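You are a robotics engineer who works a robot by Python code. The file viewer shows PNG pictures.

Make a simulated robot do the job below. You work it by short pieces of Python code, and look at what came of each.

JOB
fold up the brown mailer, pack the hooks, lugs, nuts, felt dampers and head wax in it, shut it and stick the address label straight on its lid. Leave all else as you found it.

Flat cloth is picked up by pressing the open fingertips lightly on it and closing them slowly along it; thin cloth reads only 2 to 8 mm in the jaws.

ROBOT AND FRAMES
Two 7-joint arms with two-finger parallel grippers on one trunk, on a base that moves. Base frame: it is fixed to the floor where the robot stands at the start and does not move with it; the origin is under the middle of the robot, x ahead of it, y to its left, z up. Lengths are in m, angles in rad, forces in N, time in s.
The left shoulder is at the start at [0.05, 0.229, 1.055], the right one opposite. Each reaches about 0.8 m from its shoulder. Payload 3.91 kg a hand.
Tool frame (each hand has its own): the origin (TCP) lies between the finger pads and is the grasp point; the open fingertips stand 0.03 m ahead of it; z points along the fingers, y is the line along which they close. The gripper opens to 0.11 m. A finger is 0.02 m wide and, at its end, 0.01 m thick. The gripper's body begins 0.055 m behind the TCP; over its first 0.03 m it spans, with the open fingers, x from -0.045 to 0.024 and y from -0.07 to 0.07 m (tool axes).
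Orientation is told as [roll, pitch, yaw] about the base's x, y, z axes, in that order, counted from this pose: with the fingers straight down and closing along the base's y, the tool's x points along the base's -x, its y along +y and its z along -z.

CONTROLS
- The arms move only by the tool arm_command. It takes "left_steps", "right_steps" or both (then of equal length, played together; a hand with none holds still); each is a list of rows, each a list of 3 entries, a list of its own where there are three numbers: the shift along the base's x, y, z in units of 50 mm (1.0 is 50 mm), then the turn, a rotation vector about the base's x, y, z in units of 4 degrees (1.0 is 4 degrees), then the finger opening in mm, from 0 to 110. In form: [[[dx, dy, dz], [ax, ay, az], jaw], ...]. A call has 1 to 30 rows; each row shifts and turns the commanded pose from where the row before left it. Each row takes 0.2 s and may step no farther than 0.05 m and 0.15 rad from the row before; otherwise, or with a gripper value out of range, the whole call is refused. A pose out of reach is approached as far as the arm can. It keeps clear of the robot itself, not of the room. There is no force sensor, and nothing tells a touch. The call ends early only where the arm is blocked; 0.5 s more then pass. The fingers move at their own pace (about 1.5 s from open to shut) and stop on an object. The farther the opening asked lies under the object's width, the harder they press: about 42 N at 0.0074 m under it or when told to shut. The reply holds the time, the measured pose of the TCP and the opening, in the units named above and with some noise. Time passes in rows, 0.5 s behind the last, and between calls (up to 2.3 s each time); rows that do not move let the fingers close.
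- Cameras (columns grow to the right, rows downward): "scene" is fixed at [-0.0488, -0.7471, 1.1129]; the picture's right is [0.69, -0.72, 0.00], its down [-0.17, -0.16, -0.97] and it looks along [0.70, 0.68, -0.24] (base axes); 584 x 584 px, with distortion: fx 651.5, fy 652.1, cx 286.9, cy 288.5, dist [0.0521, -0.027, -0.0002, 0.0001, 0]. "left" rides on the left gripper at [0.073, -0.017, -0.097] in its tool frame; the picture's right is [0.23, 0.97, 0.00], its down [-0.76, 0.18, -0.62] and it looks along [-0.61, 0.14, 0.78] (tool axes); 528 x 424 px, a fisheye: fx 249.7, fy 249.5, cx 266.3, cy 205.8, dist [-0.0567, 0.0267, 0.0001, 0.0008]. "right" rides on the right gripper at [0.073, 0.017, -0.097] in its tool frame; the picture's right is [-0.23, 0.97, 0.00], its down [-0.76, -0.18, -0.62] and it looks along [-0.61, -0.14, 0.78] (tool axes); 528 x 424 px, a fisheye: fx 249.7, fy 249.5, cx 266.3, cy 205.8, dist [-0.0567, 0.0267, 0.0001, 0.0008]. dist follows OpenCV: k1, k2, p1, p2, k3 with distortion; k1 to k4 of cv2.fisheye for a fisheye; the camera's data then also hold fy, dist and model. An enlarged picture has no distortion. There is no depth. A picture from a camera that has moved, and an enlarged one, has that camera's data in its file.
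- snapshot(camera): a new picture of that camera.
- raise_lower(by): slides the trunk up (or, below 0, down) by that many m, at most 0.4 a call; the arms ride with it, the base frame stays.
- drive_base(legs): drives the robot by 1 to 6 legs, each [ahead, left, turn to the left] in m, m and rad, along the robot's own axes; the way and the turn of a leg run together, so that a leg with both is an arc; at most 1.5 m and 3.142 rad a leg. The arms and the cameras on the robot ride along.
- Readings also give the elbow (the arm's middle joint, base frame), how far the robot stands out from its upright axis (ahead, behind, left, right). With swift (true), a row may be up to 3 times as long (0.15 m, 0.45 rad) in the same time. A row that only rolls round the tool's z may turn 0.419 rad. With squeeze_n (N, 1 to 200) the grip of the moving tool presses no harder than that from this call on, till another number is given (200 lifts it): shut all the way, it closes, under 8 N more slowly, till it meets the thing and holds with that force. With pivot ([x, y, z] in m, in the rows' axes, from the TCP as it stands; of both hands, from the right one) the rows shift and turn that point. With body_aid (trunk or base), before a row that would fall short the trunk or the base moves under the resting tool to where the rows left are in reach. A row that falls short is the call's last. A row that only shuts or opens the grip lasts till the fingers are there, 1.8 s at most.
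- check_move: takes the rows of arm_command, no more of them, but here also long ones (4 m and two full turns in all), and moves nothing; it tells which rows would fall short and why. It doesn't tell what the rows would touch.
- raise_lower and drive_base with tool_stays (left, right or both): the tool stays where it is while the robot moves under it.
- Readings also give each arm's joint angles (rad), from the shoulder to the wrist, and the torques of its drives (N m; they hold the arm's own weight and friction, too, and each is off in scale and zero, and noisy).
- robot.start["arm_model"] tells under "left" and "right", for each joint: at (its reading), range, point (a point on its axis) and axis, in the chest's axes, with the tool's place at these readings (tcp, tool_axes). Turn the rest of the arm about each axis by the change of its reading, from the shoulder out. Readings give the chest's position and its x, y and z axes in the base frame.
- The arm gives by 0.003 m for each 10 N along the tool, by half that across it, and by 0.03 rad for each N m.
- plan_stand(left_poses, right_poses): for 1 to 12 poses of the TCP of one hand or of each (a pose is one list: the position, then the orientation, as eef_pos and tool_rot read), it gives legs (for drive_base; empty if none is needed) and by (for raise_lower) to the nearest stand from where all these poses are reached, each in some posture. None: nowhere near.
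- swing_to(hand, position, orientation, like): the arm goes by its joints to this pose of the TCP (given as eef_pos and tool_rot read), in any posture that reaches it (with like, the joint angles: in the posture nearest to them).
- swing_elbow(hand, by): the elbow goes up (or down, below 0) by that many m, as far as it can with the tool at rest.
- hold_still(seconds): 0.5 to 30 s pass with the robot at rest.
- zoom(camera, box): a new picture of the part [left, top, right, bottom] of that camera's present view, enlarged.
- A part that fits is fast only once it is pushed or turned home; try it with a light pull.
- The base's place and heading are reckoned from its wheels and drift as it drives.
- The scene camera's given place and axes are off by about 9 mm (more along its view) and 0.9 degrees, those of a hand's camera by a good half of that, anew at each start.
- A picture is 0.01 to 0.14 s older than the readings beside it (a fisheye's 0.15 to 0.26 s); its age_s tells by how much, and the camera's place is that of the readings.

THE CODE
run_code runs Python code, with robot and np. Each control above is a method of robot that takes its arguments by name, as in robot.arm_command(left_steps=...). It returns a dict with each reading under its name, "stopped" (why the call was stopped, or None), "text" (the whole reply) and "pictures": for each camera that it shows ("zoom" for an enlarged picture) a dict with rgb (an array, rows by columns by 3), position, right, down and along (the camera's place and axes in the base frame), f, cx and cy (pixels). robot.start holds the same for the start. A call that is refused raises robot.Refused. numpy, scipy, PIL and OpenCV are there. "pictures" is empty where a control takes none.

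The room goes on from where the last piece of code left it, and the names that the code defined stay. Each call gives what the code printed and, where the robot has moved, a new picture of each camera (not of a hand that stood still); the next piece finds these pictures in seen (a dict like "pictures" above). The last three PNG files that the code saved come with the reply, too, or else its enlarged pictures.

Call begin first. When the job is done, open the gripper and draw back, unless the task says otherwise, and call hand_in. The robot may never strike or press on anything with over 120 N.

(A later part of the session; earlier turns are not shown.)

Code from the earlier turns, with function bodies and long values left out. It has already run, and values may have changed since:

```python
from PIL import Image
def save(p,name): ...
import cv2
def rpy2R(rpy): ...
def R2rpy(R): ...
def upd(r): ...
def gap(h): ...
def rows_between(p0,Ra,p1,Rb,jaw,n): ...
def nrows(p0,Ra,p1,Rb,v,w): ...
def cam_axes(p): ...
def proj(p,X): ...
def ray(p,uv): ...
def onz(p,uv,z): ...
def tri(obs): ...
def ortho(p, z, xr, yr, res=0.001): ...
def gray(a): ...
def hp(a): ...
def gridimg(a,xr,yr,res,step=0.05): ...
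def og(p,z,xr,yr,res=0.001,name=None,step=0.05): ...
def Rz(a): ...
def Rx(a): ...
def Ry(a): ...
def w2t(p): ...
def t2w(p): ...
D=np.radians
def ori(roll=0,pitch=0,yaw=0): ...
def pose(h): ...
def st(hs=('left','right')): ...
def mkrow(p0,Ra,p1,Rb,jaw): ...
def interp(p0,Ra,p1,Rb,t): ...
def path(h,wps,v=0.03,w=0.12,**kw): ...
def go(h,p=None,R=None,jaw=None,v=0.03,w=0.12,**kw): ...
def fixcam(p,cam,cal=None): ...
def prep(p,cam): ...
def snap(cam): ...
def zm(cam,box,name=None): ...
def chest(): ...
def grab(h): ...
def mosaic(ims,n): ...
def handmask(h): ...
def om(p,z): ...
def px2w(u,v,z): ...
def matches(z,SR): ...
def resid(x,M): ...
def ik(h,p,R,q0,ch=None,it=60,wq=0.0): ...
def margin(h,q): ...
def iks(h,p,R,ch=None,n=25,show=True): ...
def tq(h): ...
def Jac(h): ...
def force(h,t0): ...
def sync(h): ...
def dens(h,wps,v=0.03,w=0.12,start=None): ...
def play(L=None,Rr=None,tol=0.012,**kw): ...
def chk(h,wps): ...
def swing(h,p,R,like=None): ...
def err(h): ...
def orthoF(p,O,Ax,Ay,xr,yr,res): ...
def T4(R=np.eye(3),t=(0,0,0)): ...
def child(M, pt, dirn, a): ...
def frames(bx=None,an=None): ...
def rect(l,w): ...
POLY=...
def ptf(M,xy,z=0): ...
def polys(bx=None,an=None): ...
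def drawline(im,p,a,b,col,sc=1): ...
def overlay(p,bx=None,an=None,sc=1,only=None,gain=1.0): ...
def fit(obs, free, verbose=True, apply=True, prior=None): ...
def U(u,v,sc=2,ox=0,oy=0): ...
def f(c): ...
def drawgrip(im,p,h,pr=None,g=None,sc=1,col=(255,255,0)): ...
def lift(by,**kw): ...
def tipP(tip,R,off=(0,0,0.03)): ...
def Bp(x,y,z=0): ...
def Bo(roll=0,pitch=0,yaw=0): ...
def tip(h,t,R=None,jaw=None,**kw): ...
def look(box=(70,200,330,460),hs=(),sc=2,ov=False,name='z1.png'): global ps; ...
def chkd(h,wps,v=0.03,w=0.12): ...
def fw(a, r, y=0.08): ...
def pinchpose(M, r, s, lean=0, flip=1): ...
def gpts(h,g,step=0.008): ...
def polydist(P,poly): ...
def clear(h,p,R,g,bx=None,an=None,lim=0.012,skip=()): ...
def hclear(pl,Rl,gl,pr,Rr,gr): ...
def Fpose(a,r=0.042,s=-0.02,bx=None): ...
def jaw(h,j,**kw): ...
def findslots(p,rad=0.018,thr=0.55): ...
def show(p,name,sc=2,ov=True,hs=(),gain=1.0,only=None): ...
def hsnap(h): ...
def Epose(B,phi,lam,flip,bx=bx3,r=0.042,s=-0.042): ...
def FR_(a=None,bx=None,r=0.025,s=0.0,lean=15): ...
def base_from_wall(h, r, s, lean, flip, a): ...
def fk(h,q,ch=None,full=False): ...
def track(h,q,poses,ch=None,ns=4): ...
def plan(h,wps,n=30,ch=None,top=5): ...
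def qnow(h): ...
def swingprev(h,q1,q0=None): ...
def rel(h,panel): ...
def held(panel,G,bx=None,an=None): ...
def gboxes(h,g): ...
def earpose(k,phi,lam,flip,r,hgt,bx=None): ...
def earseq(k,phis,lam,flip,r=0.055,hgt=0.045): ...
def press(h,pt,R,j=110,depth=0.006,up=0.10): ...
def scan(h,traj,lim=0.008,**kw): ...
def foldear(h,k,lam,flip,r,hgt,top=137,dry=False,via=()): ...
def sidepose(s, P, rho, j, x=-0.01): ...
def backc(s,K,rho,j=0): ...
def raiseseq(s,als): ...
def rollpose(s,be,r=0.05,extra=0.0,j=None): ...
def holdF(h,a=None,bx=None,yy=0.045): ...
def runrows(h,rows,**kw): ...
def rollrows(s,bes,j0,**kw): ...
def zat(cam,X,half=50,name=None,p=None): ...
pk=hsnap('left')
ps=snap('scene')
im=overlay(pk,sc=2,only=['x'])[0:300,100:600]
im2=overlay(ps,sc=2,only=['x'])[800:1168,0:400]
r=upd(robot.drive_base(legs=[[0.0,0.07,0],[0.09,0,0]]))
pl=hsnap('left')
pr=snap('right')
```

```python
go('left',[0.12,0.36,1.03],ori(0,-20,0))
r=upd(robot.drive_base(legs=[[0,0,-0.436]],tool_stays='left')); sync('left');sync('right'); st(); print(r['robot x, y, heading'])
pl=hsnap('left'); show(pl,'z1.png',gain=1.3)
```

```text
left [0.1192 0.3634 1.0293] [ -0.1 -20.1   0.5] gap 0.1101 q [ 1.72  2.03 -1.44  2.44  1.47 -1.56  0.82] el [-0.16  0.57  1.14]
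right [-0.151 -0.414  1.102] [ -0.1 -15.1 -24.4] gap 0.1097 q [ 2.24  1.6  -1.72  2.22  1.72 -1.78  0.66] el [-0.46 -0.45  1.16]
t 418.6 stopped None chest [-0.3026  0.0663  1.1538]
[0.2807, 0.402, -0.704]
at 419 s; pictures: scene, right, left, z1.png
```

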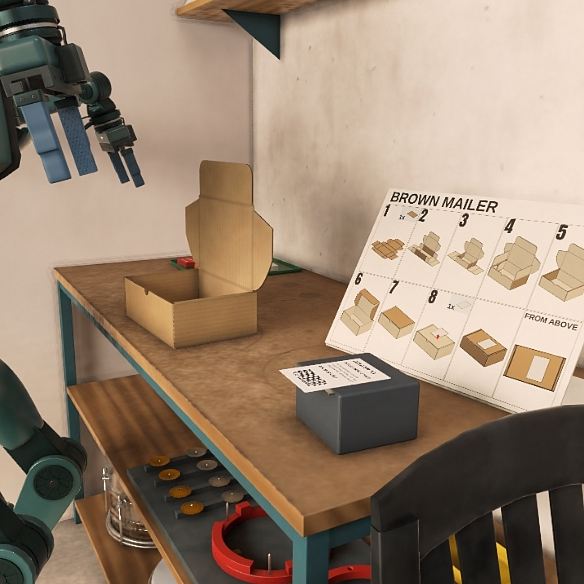

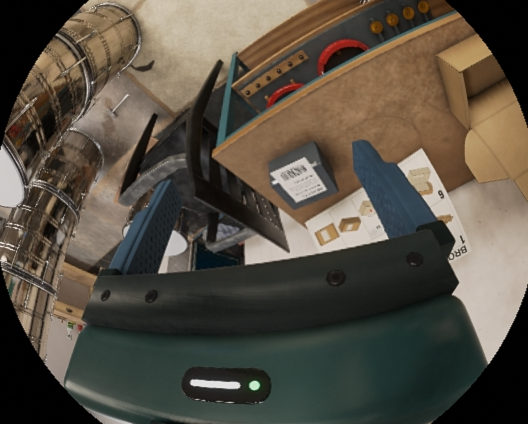

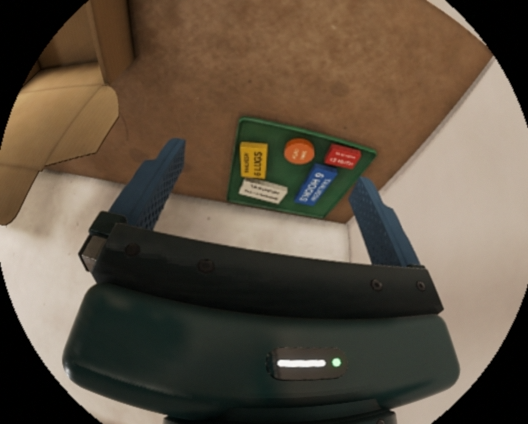

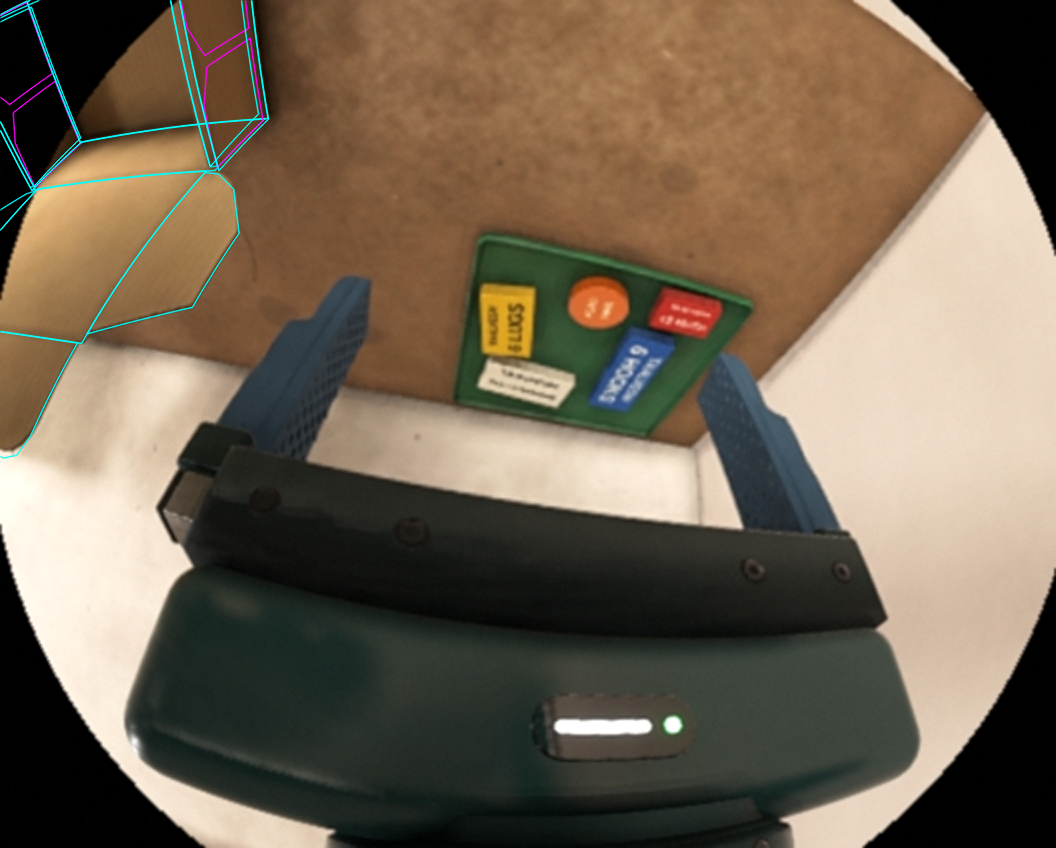

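```python
go('left',[0.34,0.36,0.94],ori(0,-28,20)); t1=hsnap('left'); t1z=zat('left',[0.42,0.45,0.78],125,'z1.png',t1)
go('left',[0.36,0.50,0.93],ori(0,-28,-5)); t2=hsnap('left'); t2z=zat('left',[0.42,0.45,0.78],135,'z2.png',t2); st(['left'])
IT={'lugs':[0.39,0.372],'nuts':[0.32,0.53],'hooks':[0.437,0.517],'damp':[0.487,0.408],'wax':[0.335,0.446]}
for k,c in IT.items():
    best=(-1,)
    for z in np.arange(0.770,0.796,0.001):
        a=hp(ortho(t1z,z,(c[0]-.016,c[0]+.016),(c[1]-.016,c[1]+.016),0.0004)); b=hp(ortho(t2z,z,(c[0]-.019,c[0]+.019),(c[1]-.016,c[1]+.016),0.0004))
        Rm=cv2.matchTemplate(b[:,:a.shape[1]],a[:,:b.shape[1]],cv2.TM_CCOEFF_NORMED); best=max(best,(Rm.max(),z,(np.argmax(Rm)-7.5)*0.4))
    print(k,np.round(best,3))
og(t2z,0.781,(0.27,0.57),(0.32,0.62),0.0003,'z3.png')
```

```text
left [0.3602 0.5008 0.9304] [  0.2 -28.1  -5.2] gap 0.1101 q [ 1.4   1.58 -1.59  1.32  1.57 -0.9   0.09] el [-0.02  0.53  1.15]
t 424.3 stopped None chest [-0.3026  0.0663  1.1538]
lugs [0.981 0.78  0.2  ]
nuts [0.89  0.779 0.6  ]
hooks [0.947 0.779 0.2  ]
damp [ 0.936  0.779 -0.6  ]
wax [0.962 0.78  0.6  ]
at 424 s; pictures: scene, left, z1.png, z2.png, z3.png
```

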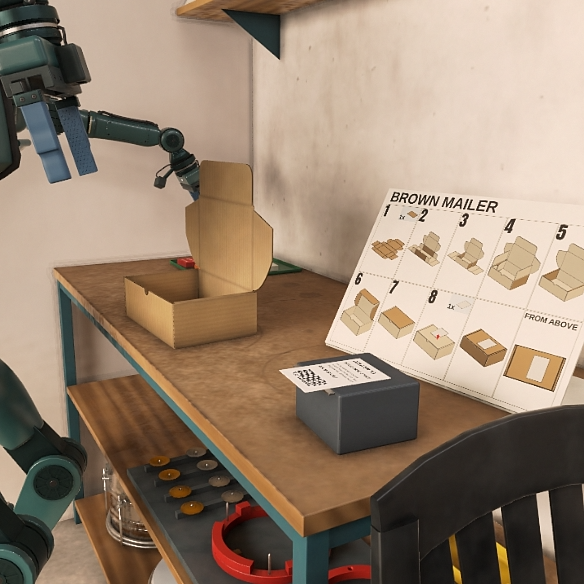

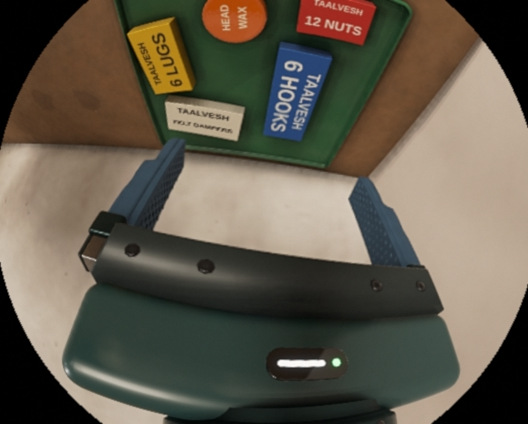

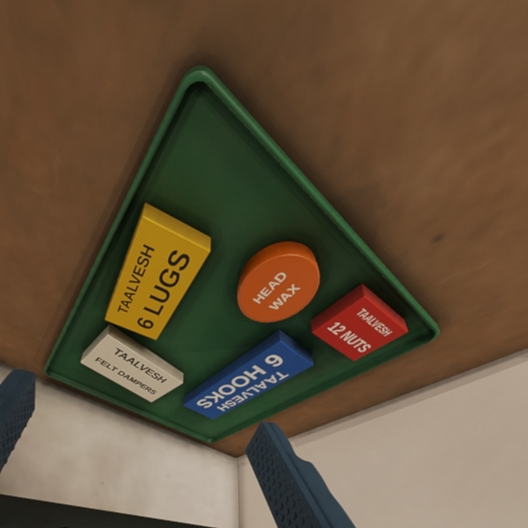

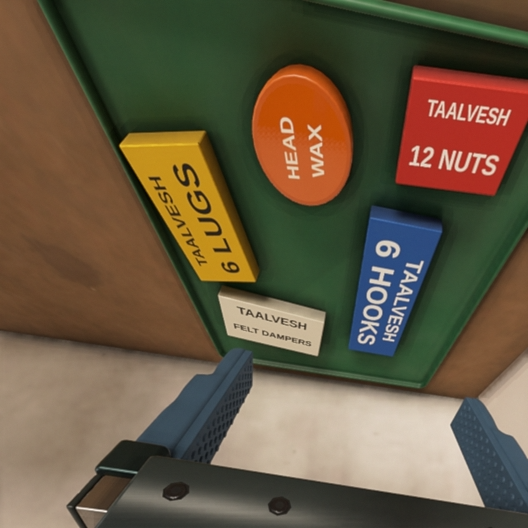

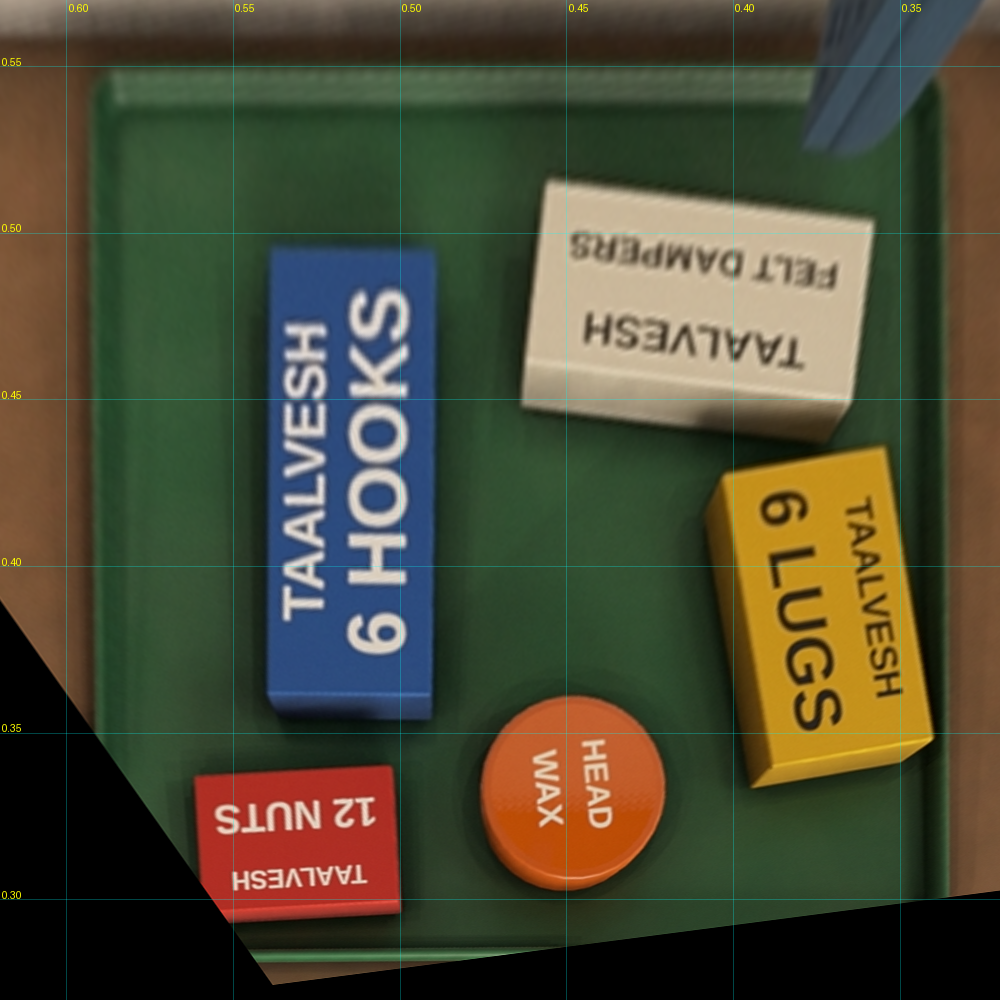

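```python
ZF=0.763
IT={'hooks':dict(c=(0.4295,0.5146),yaw=-0.5,sz=(0.134,0.0495)),'damp':dict(c=(0.4838,0.4103),yaw=-7.3,sz=(0.055,0.099)),'lugs':dict(c=(0.3886,0.3713),yaw=9.3,sz=(0.089,0.049)),
    'nuts':dict(c=(0.3187,0.5312),yaw=2.8,sz=(0.040,0.059)),'wax':dict(c=(0.334,0.448),yaw=0,sz=(0.055,0.055))}
def itemM(k): return T4(Rz(D(IT[k]['yaw'])),(*IT[k]['c'],ZF))
def graspG(pitch,yaw=0,dx=0.0):
    R=ori(0,pitch,yaw); t=Rz(D(yaw))@np.array([dx+0.006*np.sin(D(-pitch)),0,0.0022+0.01*np.sin(D(abs(pitch)))]); return T4(R,tipP(t,R))
def PR(M): return M[:3,3].copy(),M[:3,:3].copy()
def boxM(x,y,z,yaw): return frames()['base']@T4(Rz(D(yaw)),(x,y,z+0.0015))
def itemclear(k,M):
    a,b=IT[k]['sz']; G=np.array(np.meshgrid(np.linspace(-a/2,a/2,15),np.linspace(-b/2,b/2,15),[0.004,0.017])).reshape(3,-1).T@M[:3,:3].T+M[:3,3]; best=(1,'')
    for n,F_ in frames().items():
        if n=='base': continue
        L=(G-F_[:3,3])@F_[:3,:3]; best=min(best,((np.hypot(polydist(L[:,:2],POLY[n]),L[:,2])-0.0015).min(),n))
    return round(best[0]*1000),best[1]
def vet(h,k,G,wps,g):
    t=dens(h,wps[1:],0.02,0.1,start=(wps[0][0],wps[0][1],g)); t=[(a,b,g) for a,b,_ in t]
    print('gripper',scan(h,t,lim=0.012,skip=('base',)),'item',min(itemclear(k,T4(b,a)@np.linalg.inv(G)) for a,b,_ in t))
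def up(P,dz): return (P[0]+[0,0,dz],P[1])
k='damp'; G=graspG(-28); Pk=PR(itemM(k)@G); Pl=PR(boxM(0.040,0,0,0)@G)
carry=[up(Pk,0.05),(np.array([0.36,0.38,0.89]),ori(0,-20,-7)),(np.array([0.16,0.31,0.91]),ori(0,0,-10)),(np.array([0.125,0.24,0.91]),ori(0,0,-10)),(np.array([0.115,0.13,0.91]),ori(0,-5,0)),(Pl[0]+[-0.02,0,0.10],Pl[1]),up(Pl,0.06),Pl]
vet('left',k,G,[Pk]+carry,106)
print(chkd('left',[up(Pk,0.05),Pk]+carry))
```

```text
gripper {'table': (5, 'tip+', 43), 'F': (2, 'cam', 43)} item (10, 'B')
every row is in reach
at 424 s; pictures: scene
```

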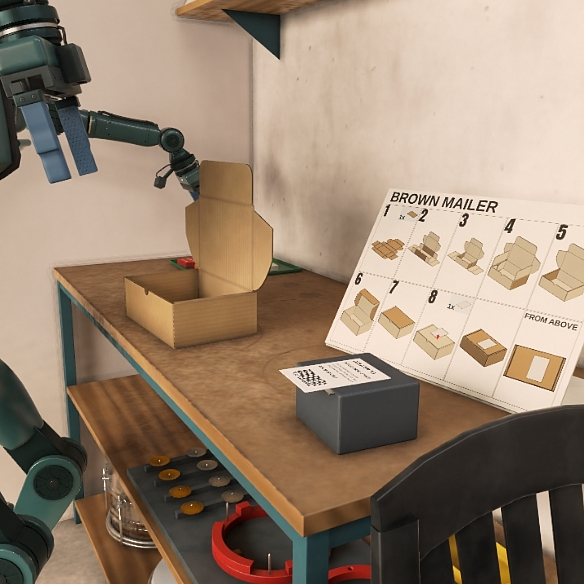

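```python
G=graspG(-23); Pk=PR(itemM(k)@G); Pl=PR(boxM(0.040,0,0,0)@G)
carry=[up(Pk,0.04),(np.array([0.36,0.38,0.89]),ori(0,-20,-7)),(np.array([0.16,0.31,0.91]),ori(0,0,-10)),(np.array([0.125,0.24,0.91]),ori(0,0,-10)),(np.array([0.115,0.13,0.91]),ori(0,-5,0)),(Pl[0]+[-0.02,0,0.10],Pl[1]),up(Pl,0.06),Pl]
vet('left',k,G,[Pk]+carry,106)
t=chkd('left',[up(Pk,0.04),Pk]+carry); print(t)
def drawitem(im,p,k,M=None,sc=2):
    M=itemM(k) if M is None else M; a,b=IT[k]['sz']; P=ptf(M,[(-a/2,-b/2),(a/2,-b/2),(a/2,b/2),(-a/2,b/2)],0.017)
    for i in range(4): drawline(im,p,P[i-1],P[i],(0,255,255),sc)
def drawtips(im,p,P,g,sc=2):
    for s_ in (1,-1):
        Q=np.array([(-.01,s_*g/2000,.03),(.01,s_*g/2000,.03),(.01,s_*(g/2000+.01),.03),(-.01,s_*(g/2000+.01),.03)])@P[1].T+P[0]
        for i in range(4): drawline(im,p,Q[i-1],Q[i],(255,0,255),sc)
def hover(k,Pk,g,dz=0.03):
    go('left',*up(Pk,dz),g,v=0.02); p=hsnap('left'); print(err('left')); im=overlay(p,sc=2,only=['x']); drawitem(im,p,k); drawtips(im,p,Pk,g); drawtips(im,p,pose('left'),g)
    Image.fromarray(im[:560]).save('z1.png')
if t.startswith('every'): hover(k,Pk,110)
```

```text
gripper {'table': (5, 'tip+', 42), 'F': (8, 'cam', 42)} item (10, 'B')
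left hand would fall short: row 5 (row 5: the arm is stretched; short by 0.018 m and 0.0 rad; another posture of the arm reaches the last pose; with body_aid the robot looks for a place from which the rows are in reach)
at 424 s; pictures: scene
```

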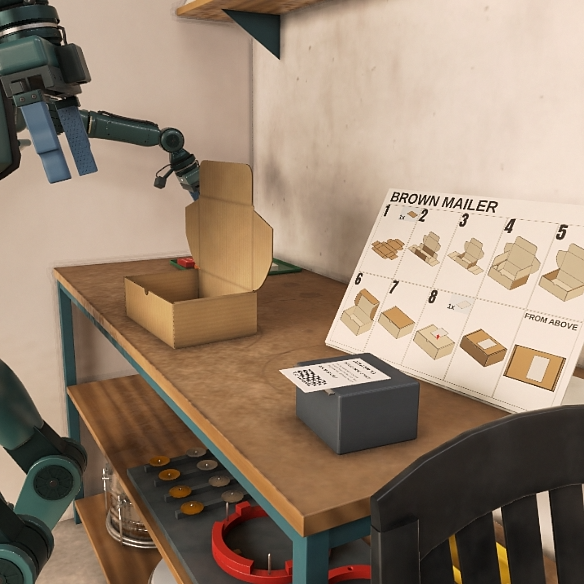

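```python
lift(-0.065); st(['left'])
G=graspG(-25,0,-0.002); Pk=PR(itemM(k)@G); Pl=PR(boxM(0.040,0,0,0)@G)
carry=[up(Pk,0.04),(np.array([0.36,0.38,0.88]),ori(0,-20,-7)),(np.array([0.17,0.31,0.90]),ori(0,0,-10)),(np.array([0.128,0.24,0.90]),ori(0,0,-10)),(np.array([0.12,0.13,0.90]),ori(0,-3,0)),(Pl[0]+[-0.02,0,0.10],Pl[1]),up(Pl,0.06),Pl]
vet('left',k,G,[Pk]+carry,106)
t=chkd('left',[up(Pk,0.04),Pk]+carry); print(t)
if t.startswith('every'): hover(k,Pk,110)
```

```text
left [0.3604 0.5003 0.8663] [  0.2 -28.1  -5.2] gap 0.1101 q [ 1.4   1.58 -1.59  1.32  1.57 -0.9   0.09] el [-0.02  0.53  1.08]
t 425.6 stopped None chest [-0.3023  0.0668  1.0898]
gripper {'table': (5, 'tip+', 43), 'F': (6, 'cam', 43)} item (10, 'B')
every row is in reach
(array([-0.6, -0.3, -1.1]), array([-0.1,  0. , -0.1]))
at 428 s; pictures: scene, right, left, z1.png
```

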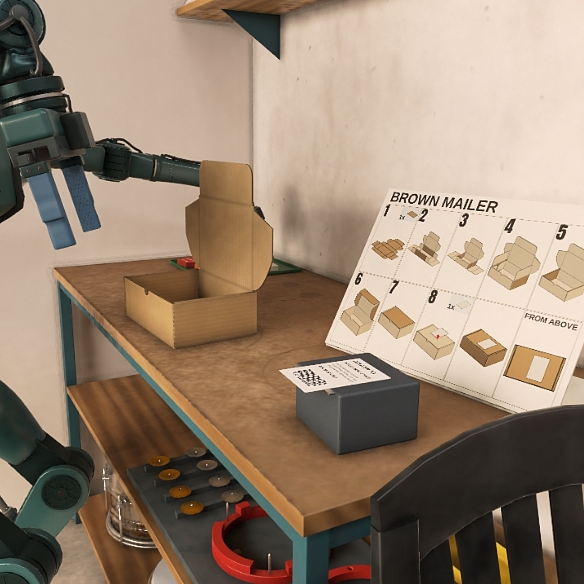

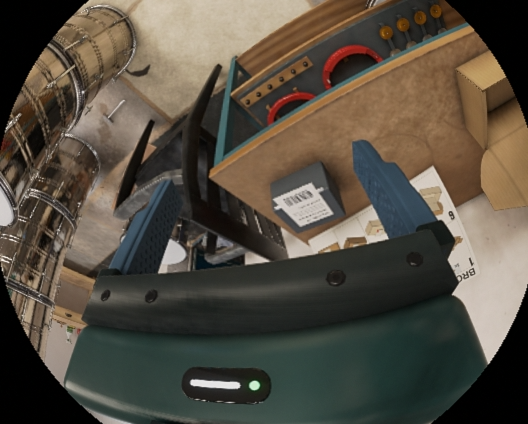

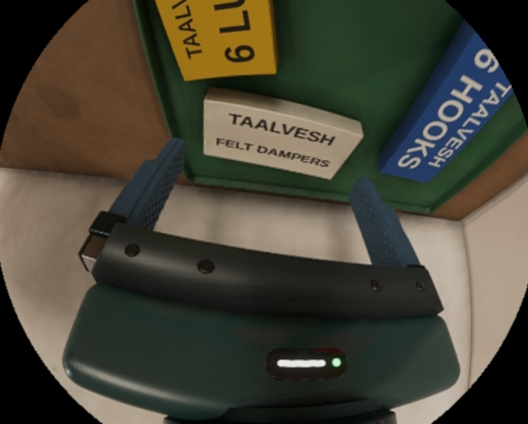

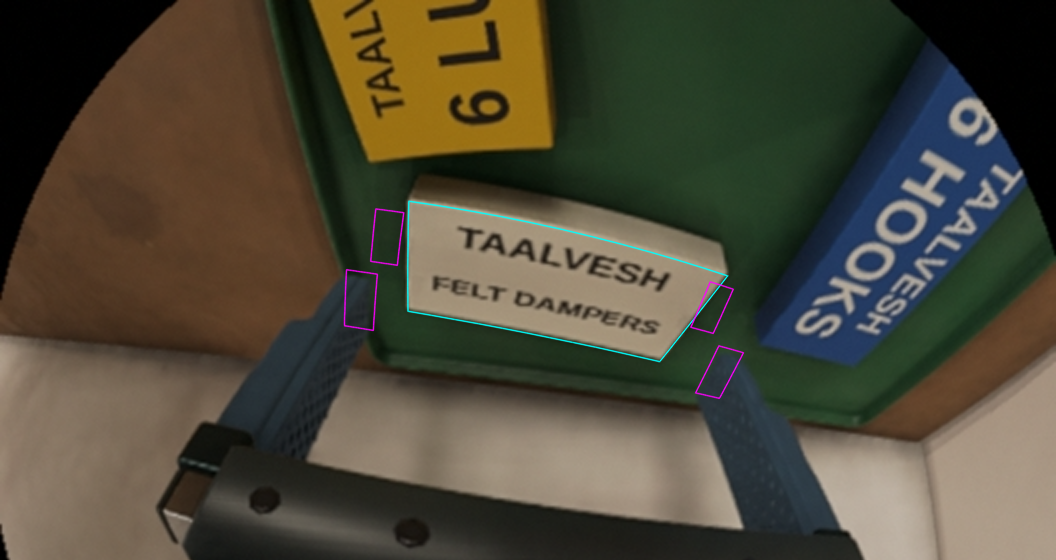

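```python
def pick(k,Pk,sq=20):
    Pk=(Pk[0]+Pk[1][:,1]*0.0015,Pk[1])
    go('left',*Pk,v=0.008); e=err('left')[0]; print('at',e)
    assert e[2]<3.5
    go('left',None,None,0,squeeze_n=sq); upd(robot.hold_still(seconds=0.7)); print('gap',gap('left'),err('left')[0])
    go('left',*up(Pk,0.04),v=0.01); print('gap',gap('left'))
pick(k,Pk)
```

```text
at [ 0.1  0.9 -1.5]
gap 0.0976 [ 0.1  0.7 -1.2]
gap 0.0976
at 432 s; pictures: scene, left
```

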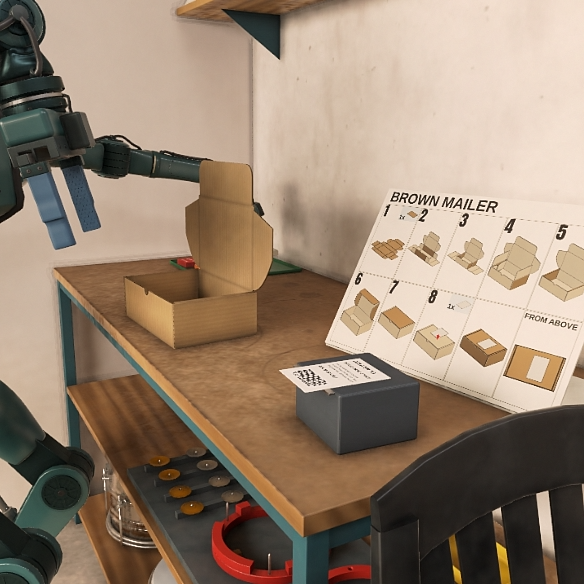

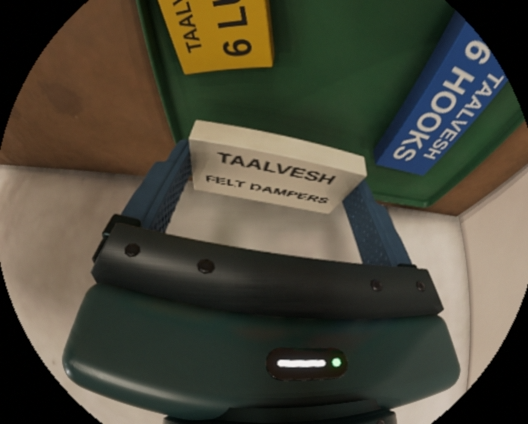

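```python
path('left',carry[1:-2],v=0.02,w=0.08); pl=hsnap('left'); print(gap('left'),err('left'))
im=overlay(pl,sc=2,gain=1.3); drawitem(im,pl,k,boxM(0.04,0,0,0)); Image.fromarray(im[:560]).save('z1.png')
```

```text
0.0976 (array([ 1.6, -0.5, -0.9]), array([-0.2,  0.2,  0.2]))
at 441 s; pictures: scene, left, z1.png
```

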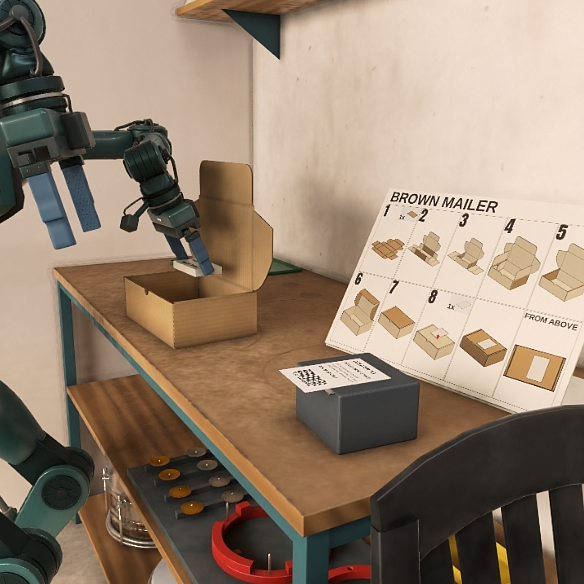

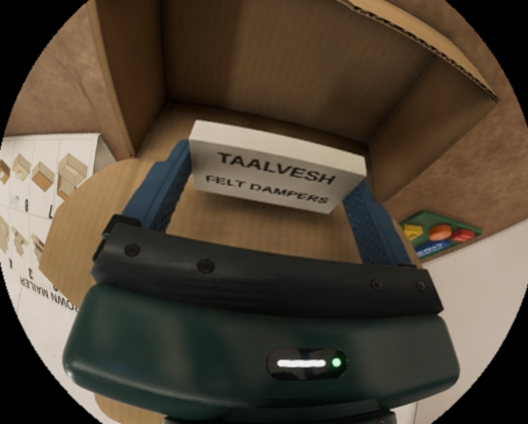

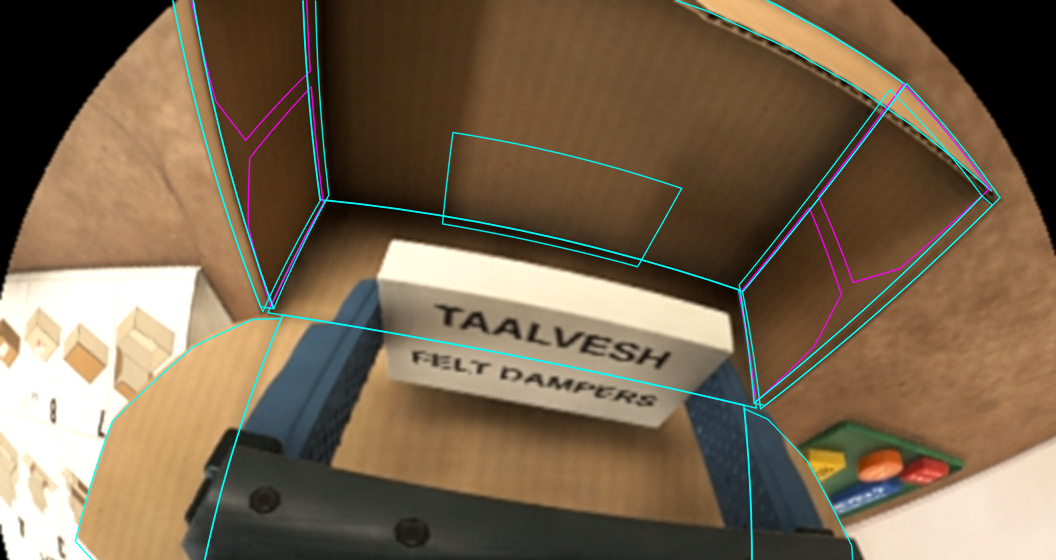

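```python
def place(Pl,g,back=(-0.025,0,0.10)):
    path('left',[up(Pl,0.06),up(Pl,0.008)],v=0.012); go('left',*up(Pl,-0.0005),v=0.004); print('down',err('left')[0])
    go('left',None,None,g); upd(robot.hold_still(seconds=0.5))
    go('left',*up(Pl,0.04),v=0.012); go('left',Pl[0]+back,None,v=0.02)
place(Pl,110)
pl=hsnap('left'); im=overlay(pl,sc=2,gain=1.3); drawitem(im,pl,k,boxM(0.04,0,0,0)); Image.fromarray(im[:560]).save('z1.png')
```

```text
down [ 1.1 -0.4 -2.5]
at 448 s; pictures: scene, left, z1.png
```

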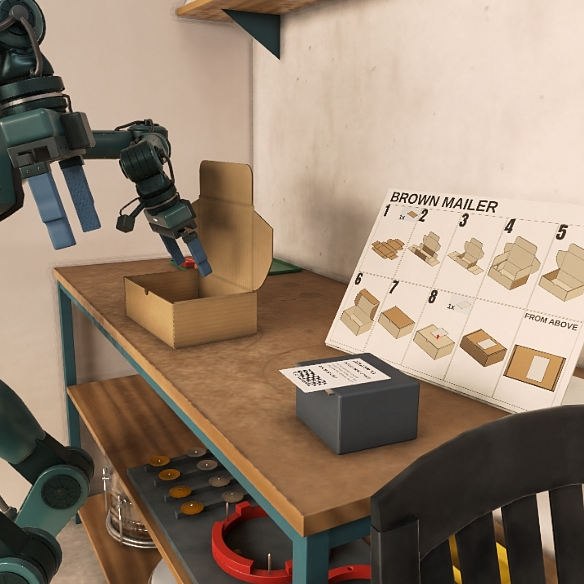

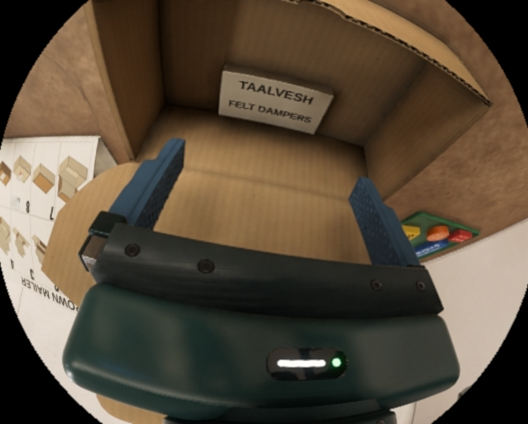

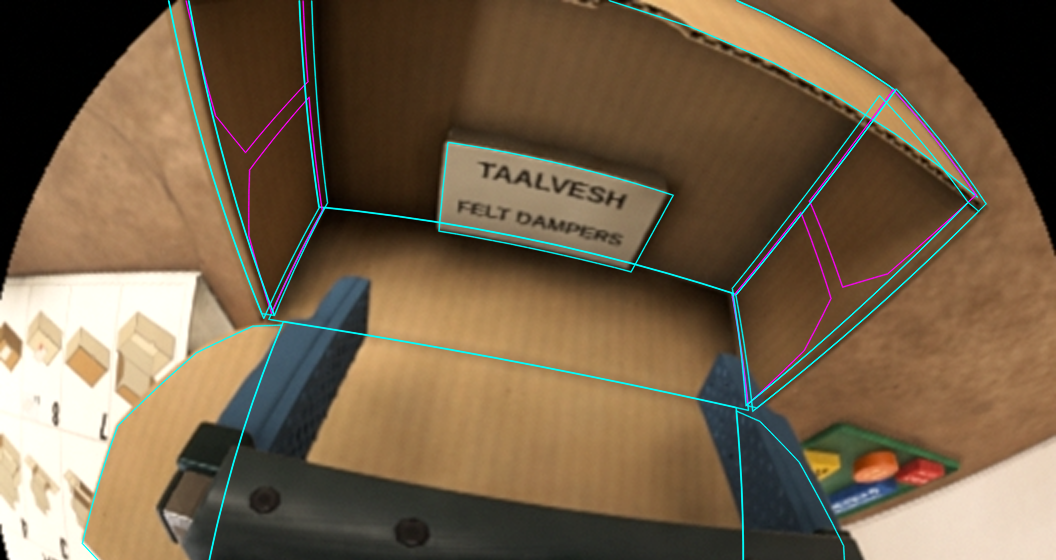

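```python
back=[(np.array([0.12,0.13,0.90]),ori(0,-3,0)),(np.array([0.128,0.24,0.90]),ori(0,0,-10)),(np.array([0.17,0.31,0.90]),ori(0,0,-10))]
k='hooks'; G=graspG(-22); Pk=PR(itemM(k)@G); Pl=PR(boxM(-0.032,0.0,0,-90)@G)
carry=[up(Pk,0.04),(np.array([0.33,0.44,0.88]),ori(0,-10,-30)),(np.array([0.17,0.34,0.90]),ori(0,-15,-85)),(np.array([0.115,0.24,0.90]),Pl[1]),up(Pl,0.105),up(Pl,0.06),Pl]
vet('left',k,G,[Pk]+carry,54)
wp=back+[(np.array([0.33,0.46,0.87]),Pk[1]),up(Pk,0.04)]
t=chkd('left',wp+[Pk]+carry); print(t,scan('left',dens('left',wp),lim=0.012))
if t.startswith('every'): path('left',wp); hover(k,Pk,66)
```

```text
gripper {'dL': (11, 'body', 27), 'F': (0, 'body', 42), 'table': (5, 'tip+', 42), 'eFL': (11, 'cam', 42), 'sL': (6, 'cam', 42), 'bL': (6, 'cam', 42), 'iL': (9, 'cam', 42)} item (21, 'F')
every row is in reach {}
(array([ 1. ,  0.9, -0.9]), array([-0.2,  0.1, -0.1]))
at 455 s; pictures: scene, left, z1.png
```

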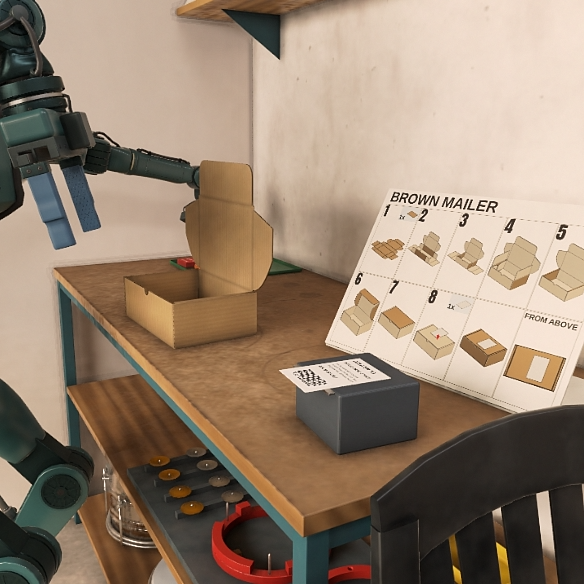

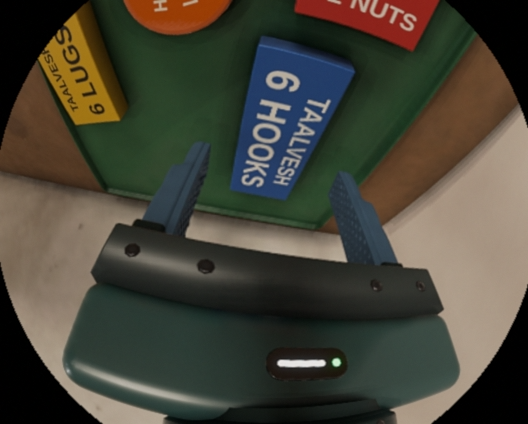

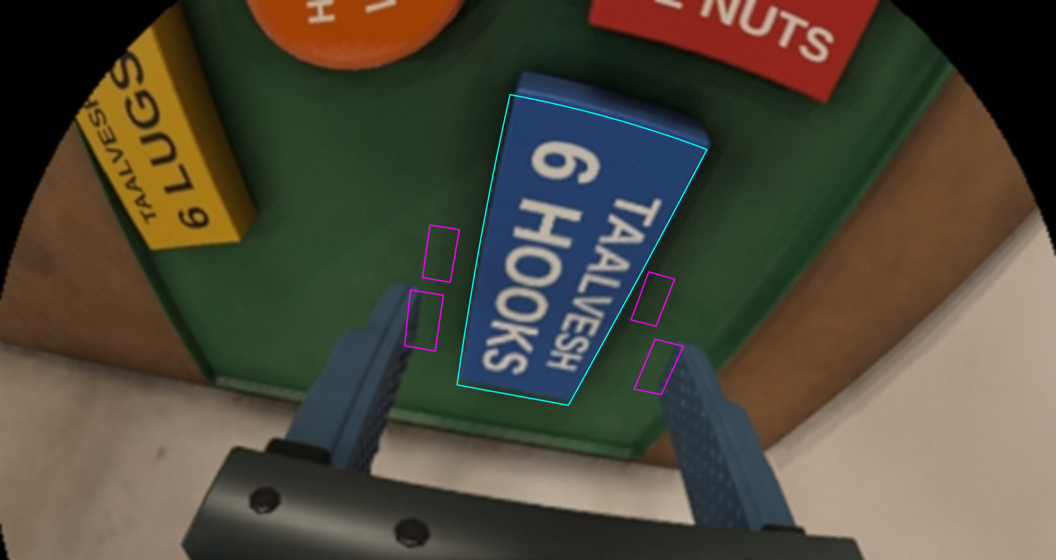

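```python
G=T4(np.eye(3),(0,0,0.0015))@graspG(-17,0,-0.006); Pk=PR(itemM(k)@G); Pl=PR(boxM(-0.032,0.0,0,-90)@G)
carry=[up(Pk,0.04),(np.array([0.33,0.44,0.88]),ori(0,-10,-30)),(np.array([0.17,0.34,0.90]),ori(0,-15,-85)),(np.array([0.108,0.25,0.90]),Pl[1]),up(Pl,0.105),up(Pl,0.06),Pl]
vet('left',k,G,[Pk]+carry,54)
t=chkd('left',[up(Pk,0.03),Pk]+carry); print(t,gap('left'))
if t.startswith('every'):
    go('left',*up(Pk,0.03),66,v=0.01); upd(robot.hold_still(seconds=0.7)); print(gap('left')); pick(k,Pk,25)
```

```text
gripper {'F': (4, 'fin-', 40), 'table': (7, 'tip+', 42)} item (21, 'F')
every row is in reach 0.0788
0.0654
at [ 2.6 -0.5 -1.6]
gap 0.0494 [ 2.6 -0.6 -1.3]
gap 0.0494
at 461 s; pictures: scene, left
```

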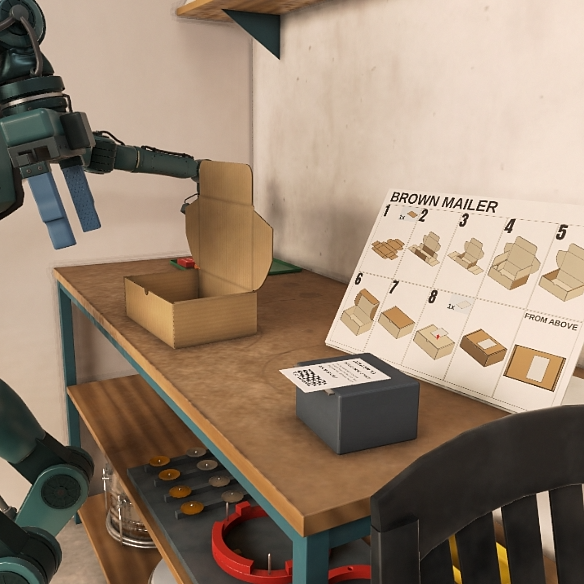

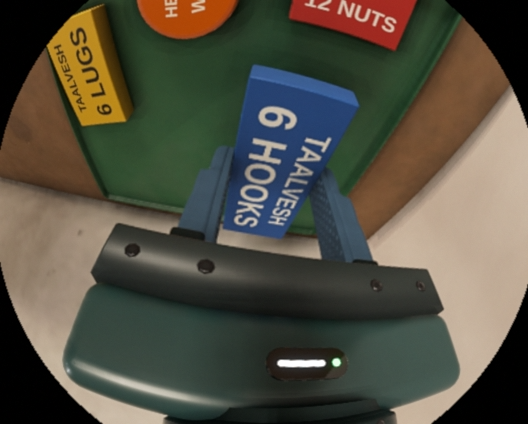

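```python
path('left',carry[1:-2],v=0.02,w=0.09); pl=hsnap('left'); print(gap('left'),err('left'))
im=overlay(pl,sc=2,gain=1.3); drawitem(im,pl,k,boxM(-0.032,0,0,-90)); drawitem(im,pl,k,T4(pose('left')[1],pose('left')[0])@np.linalg.inv(G)); Image.fromarray(im[:560]).save('z1.png')
```

```text
0.0494 (array([ 1.4, -1.6, -1. ]), array([0. , 0.1, 0.1]))
at 472 s; pictures: scene, left, z1.png
```

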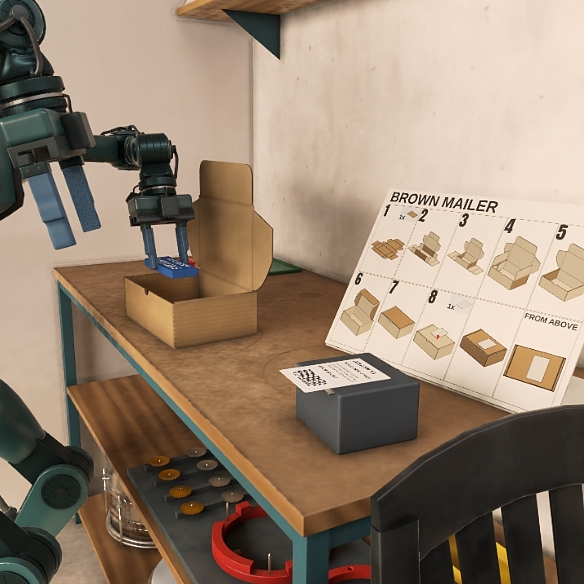

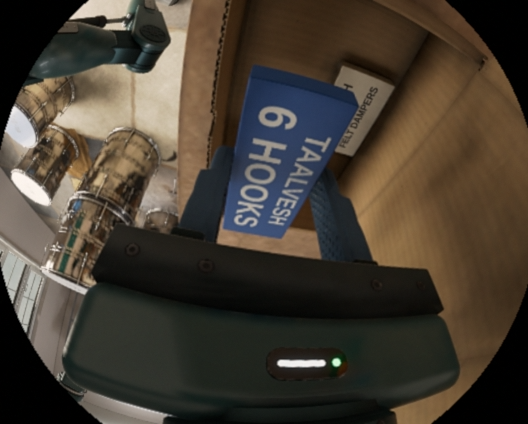

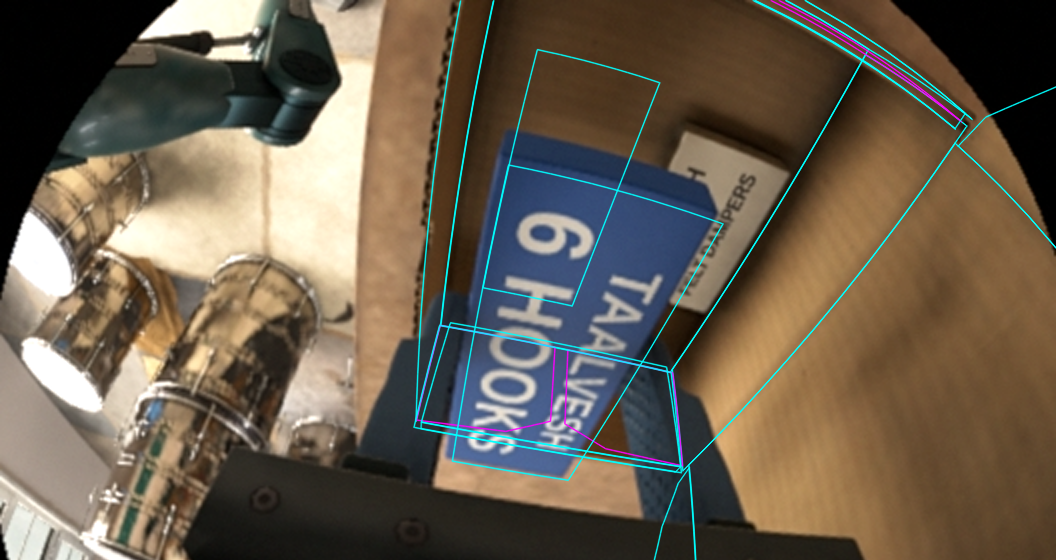

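```python
place(Pl,55,back=(0,0.01,0.11))
pl=hsnap('left'); im=overlay(pl,sc=2,gain=1.3); drawitem(im,pl,k,boxM(-0.032,0,0,-90)); Image.fromarray(im[:560]).save('z2.png')
k='lugs'
for gy in (90,-90):
    G=graspG(-14,gy); Pk=PR(itemM(k)@G); Pl2=PR(boxM(0.038,0.0,0.017,-gy)@G)
    carry=[up(Pk,0.04),(np.array([0.28,0.35,0.89]),ori(0,-5,gy*0.4)),(np.array([0.17,0.32,0.90]),ori(0,0,-5)),(np.array([0.126,0.24,0.90]),ori(0,0,-10)),(np.array([0.12,0.13,0.90]),ori(0,-3,0)),(Pl2[0]+[-0.02,0,0.085],Pl2[1]),up(Pl2,0.06),Pl2]
    vet('left',k,G,[Pk]+carry,96)
    wp=[(np.array([0.108,0.25,0.90]),ori(0,-10,-85)),(np.array([0.18,0.35,0.90]),ori(0,0,-45)),(np.array([0.28,0.37,0.89]),ori(0,-5,gy*0.4)),up(Pk,0.04)]
    print(gy,chkd('left',wp+[Pk]+carry)[:200],scan('left',dens('left',wp),lim=0.012))
```

```text
down [ 0.1  0.4 -1. ]
gripper {} item (15, 'B')
90 every row is in reach {}
gripper {} item (15, 'B')
-90 every row is in reach {}
at 479 s; pictures: scene, left, z2.png
```

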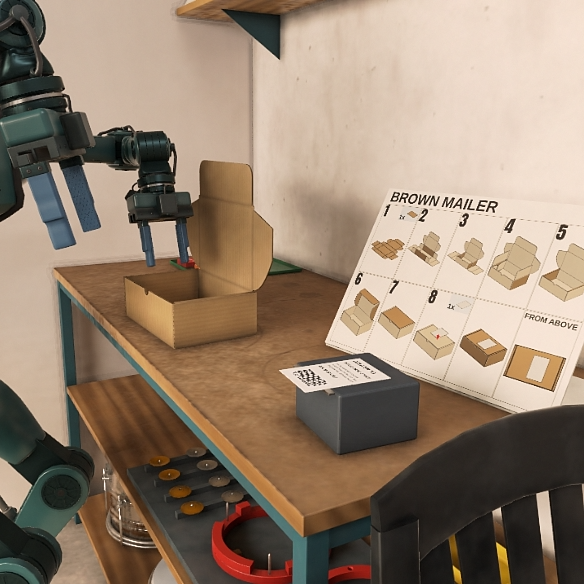

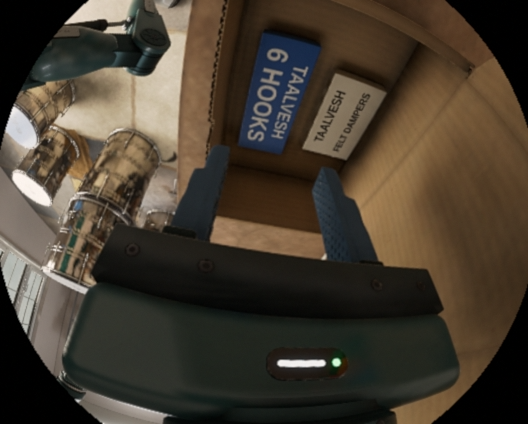

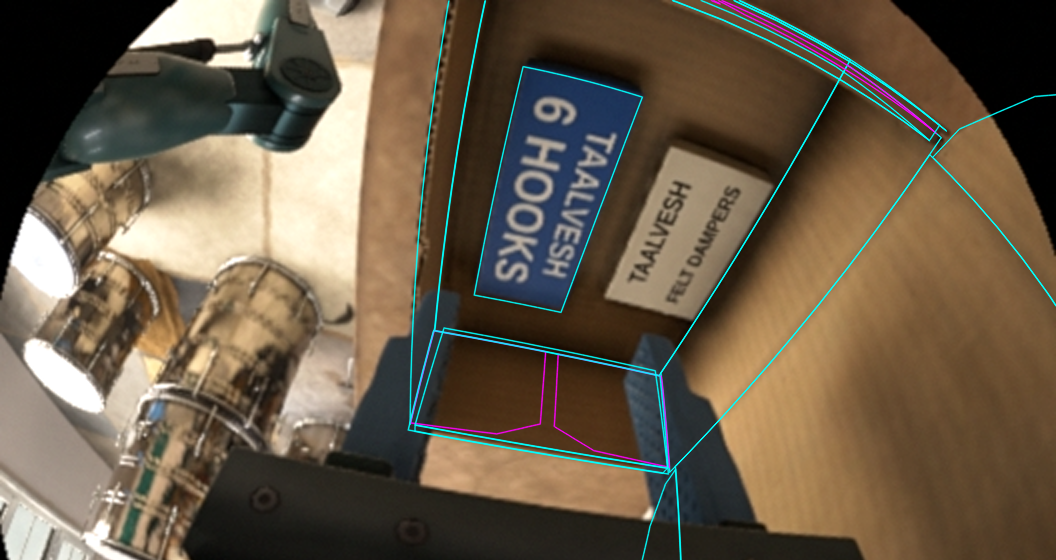

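```python
Pl=Pl2
go('left',None,None,104,squeeze_n=200)
path('left',wp); hover(k,Pk,104)
```

```text
(array([ 4. , -1.6, -0.4]), array([-0.2,  0.2,  0.1]))
at 486 s; pictures: scene, left, z1.png
```

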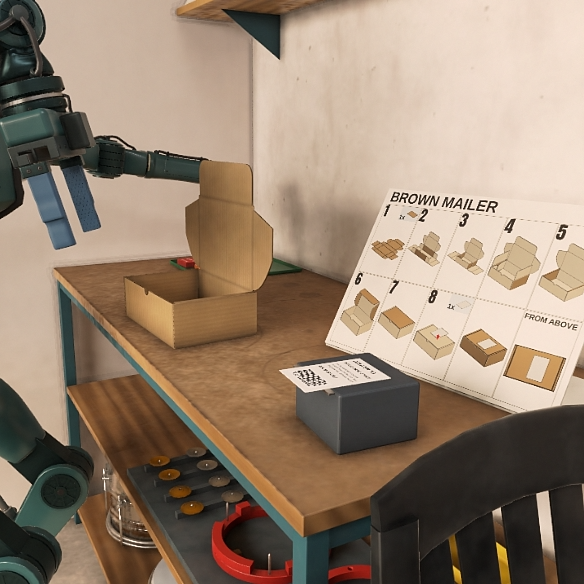

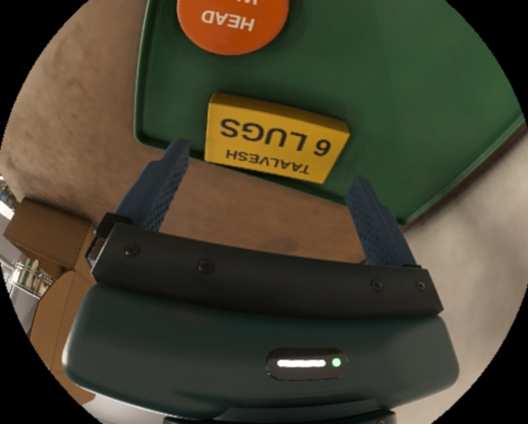

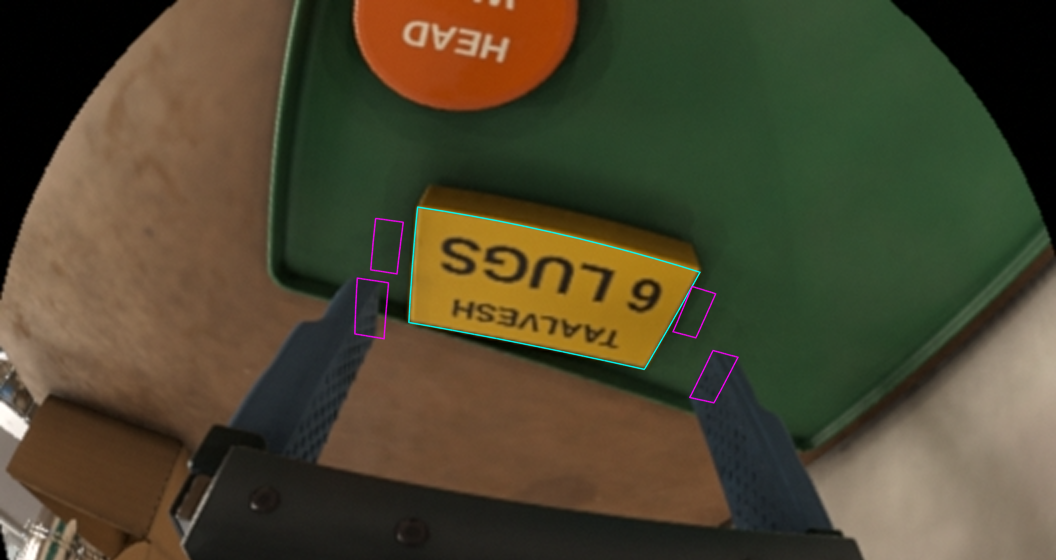

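```python
pick(k,(Pk[0]+[-0.003,0.001,0],Pk[1]),20)
assert abs(gap('left')-0.089)<0.004
path('left',carry[1:-2],v=0.02,w=0.09); print(gap('left'),err('left'))
place(Pl,97,back=(-0.025,0,0.09))
pl=hsnap('left'); im=overlay(pl,sc=2,gain=1.3); drawitem(im,pl,k,boxM(0.038,0,0.017,90)); Image.fromarray(im[:560]).save('z2.png')
```

```text
at [ 1.5 -0.5 -0.9]
gap 0.0898 [ 1.2 -0.4 -0.2]
gap 0.0898
0.0898 (array([ 1.9, -1. , -1.7]), array([-0.2,  0. , -0. ]))
down [ 1.8 -0.2 -1.5]
at 505 s; pictures: scene, left, z2.png
```

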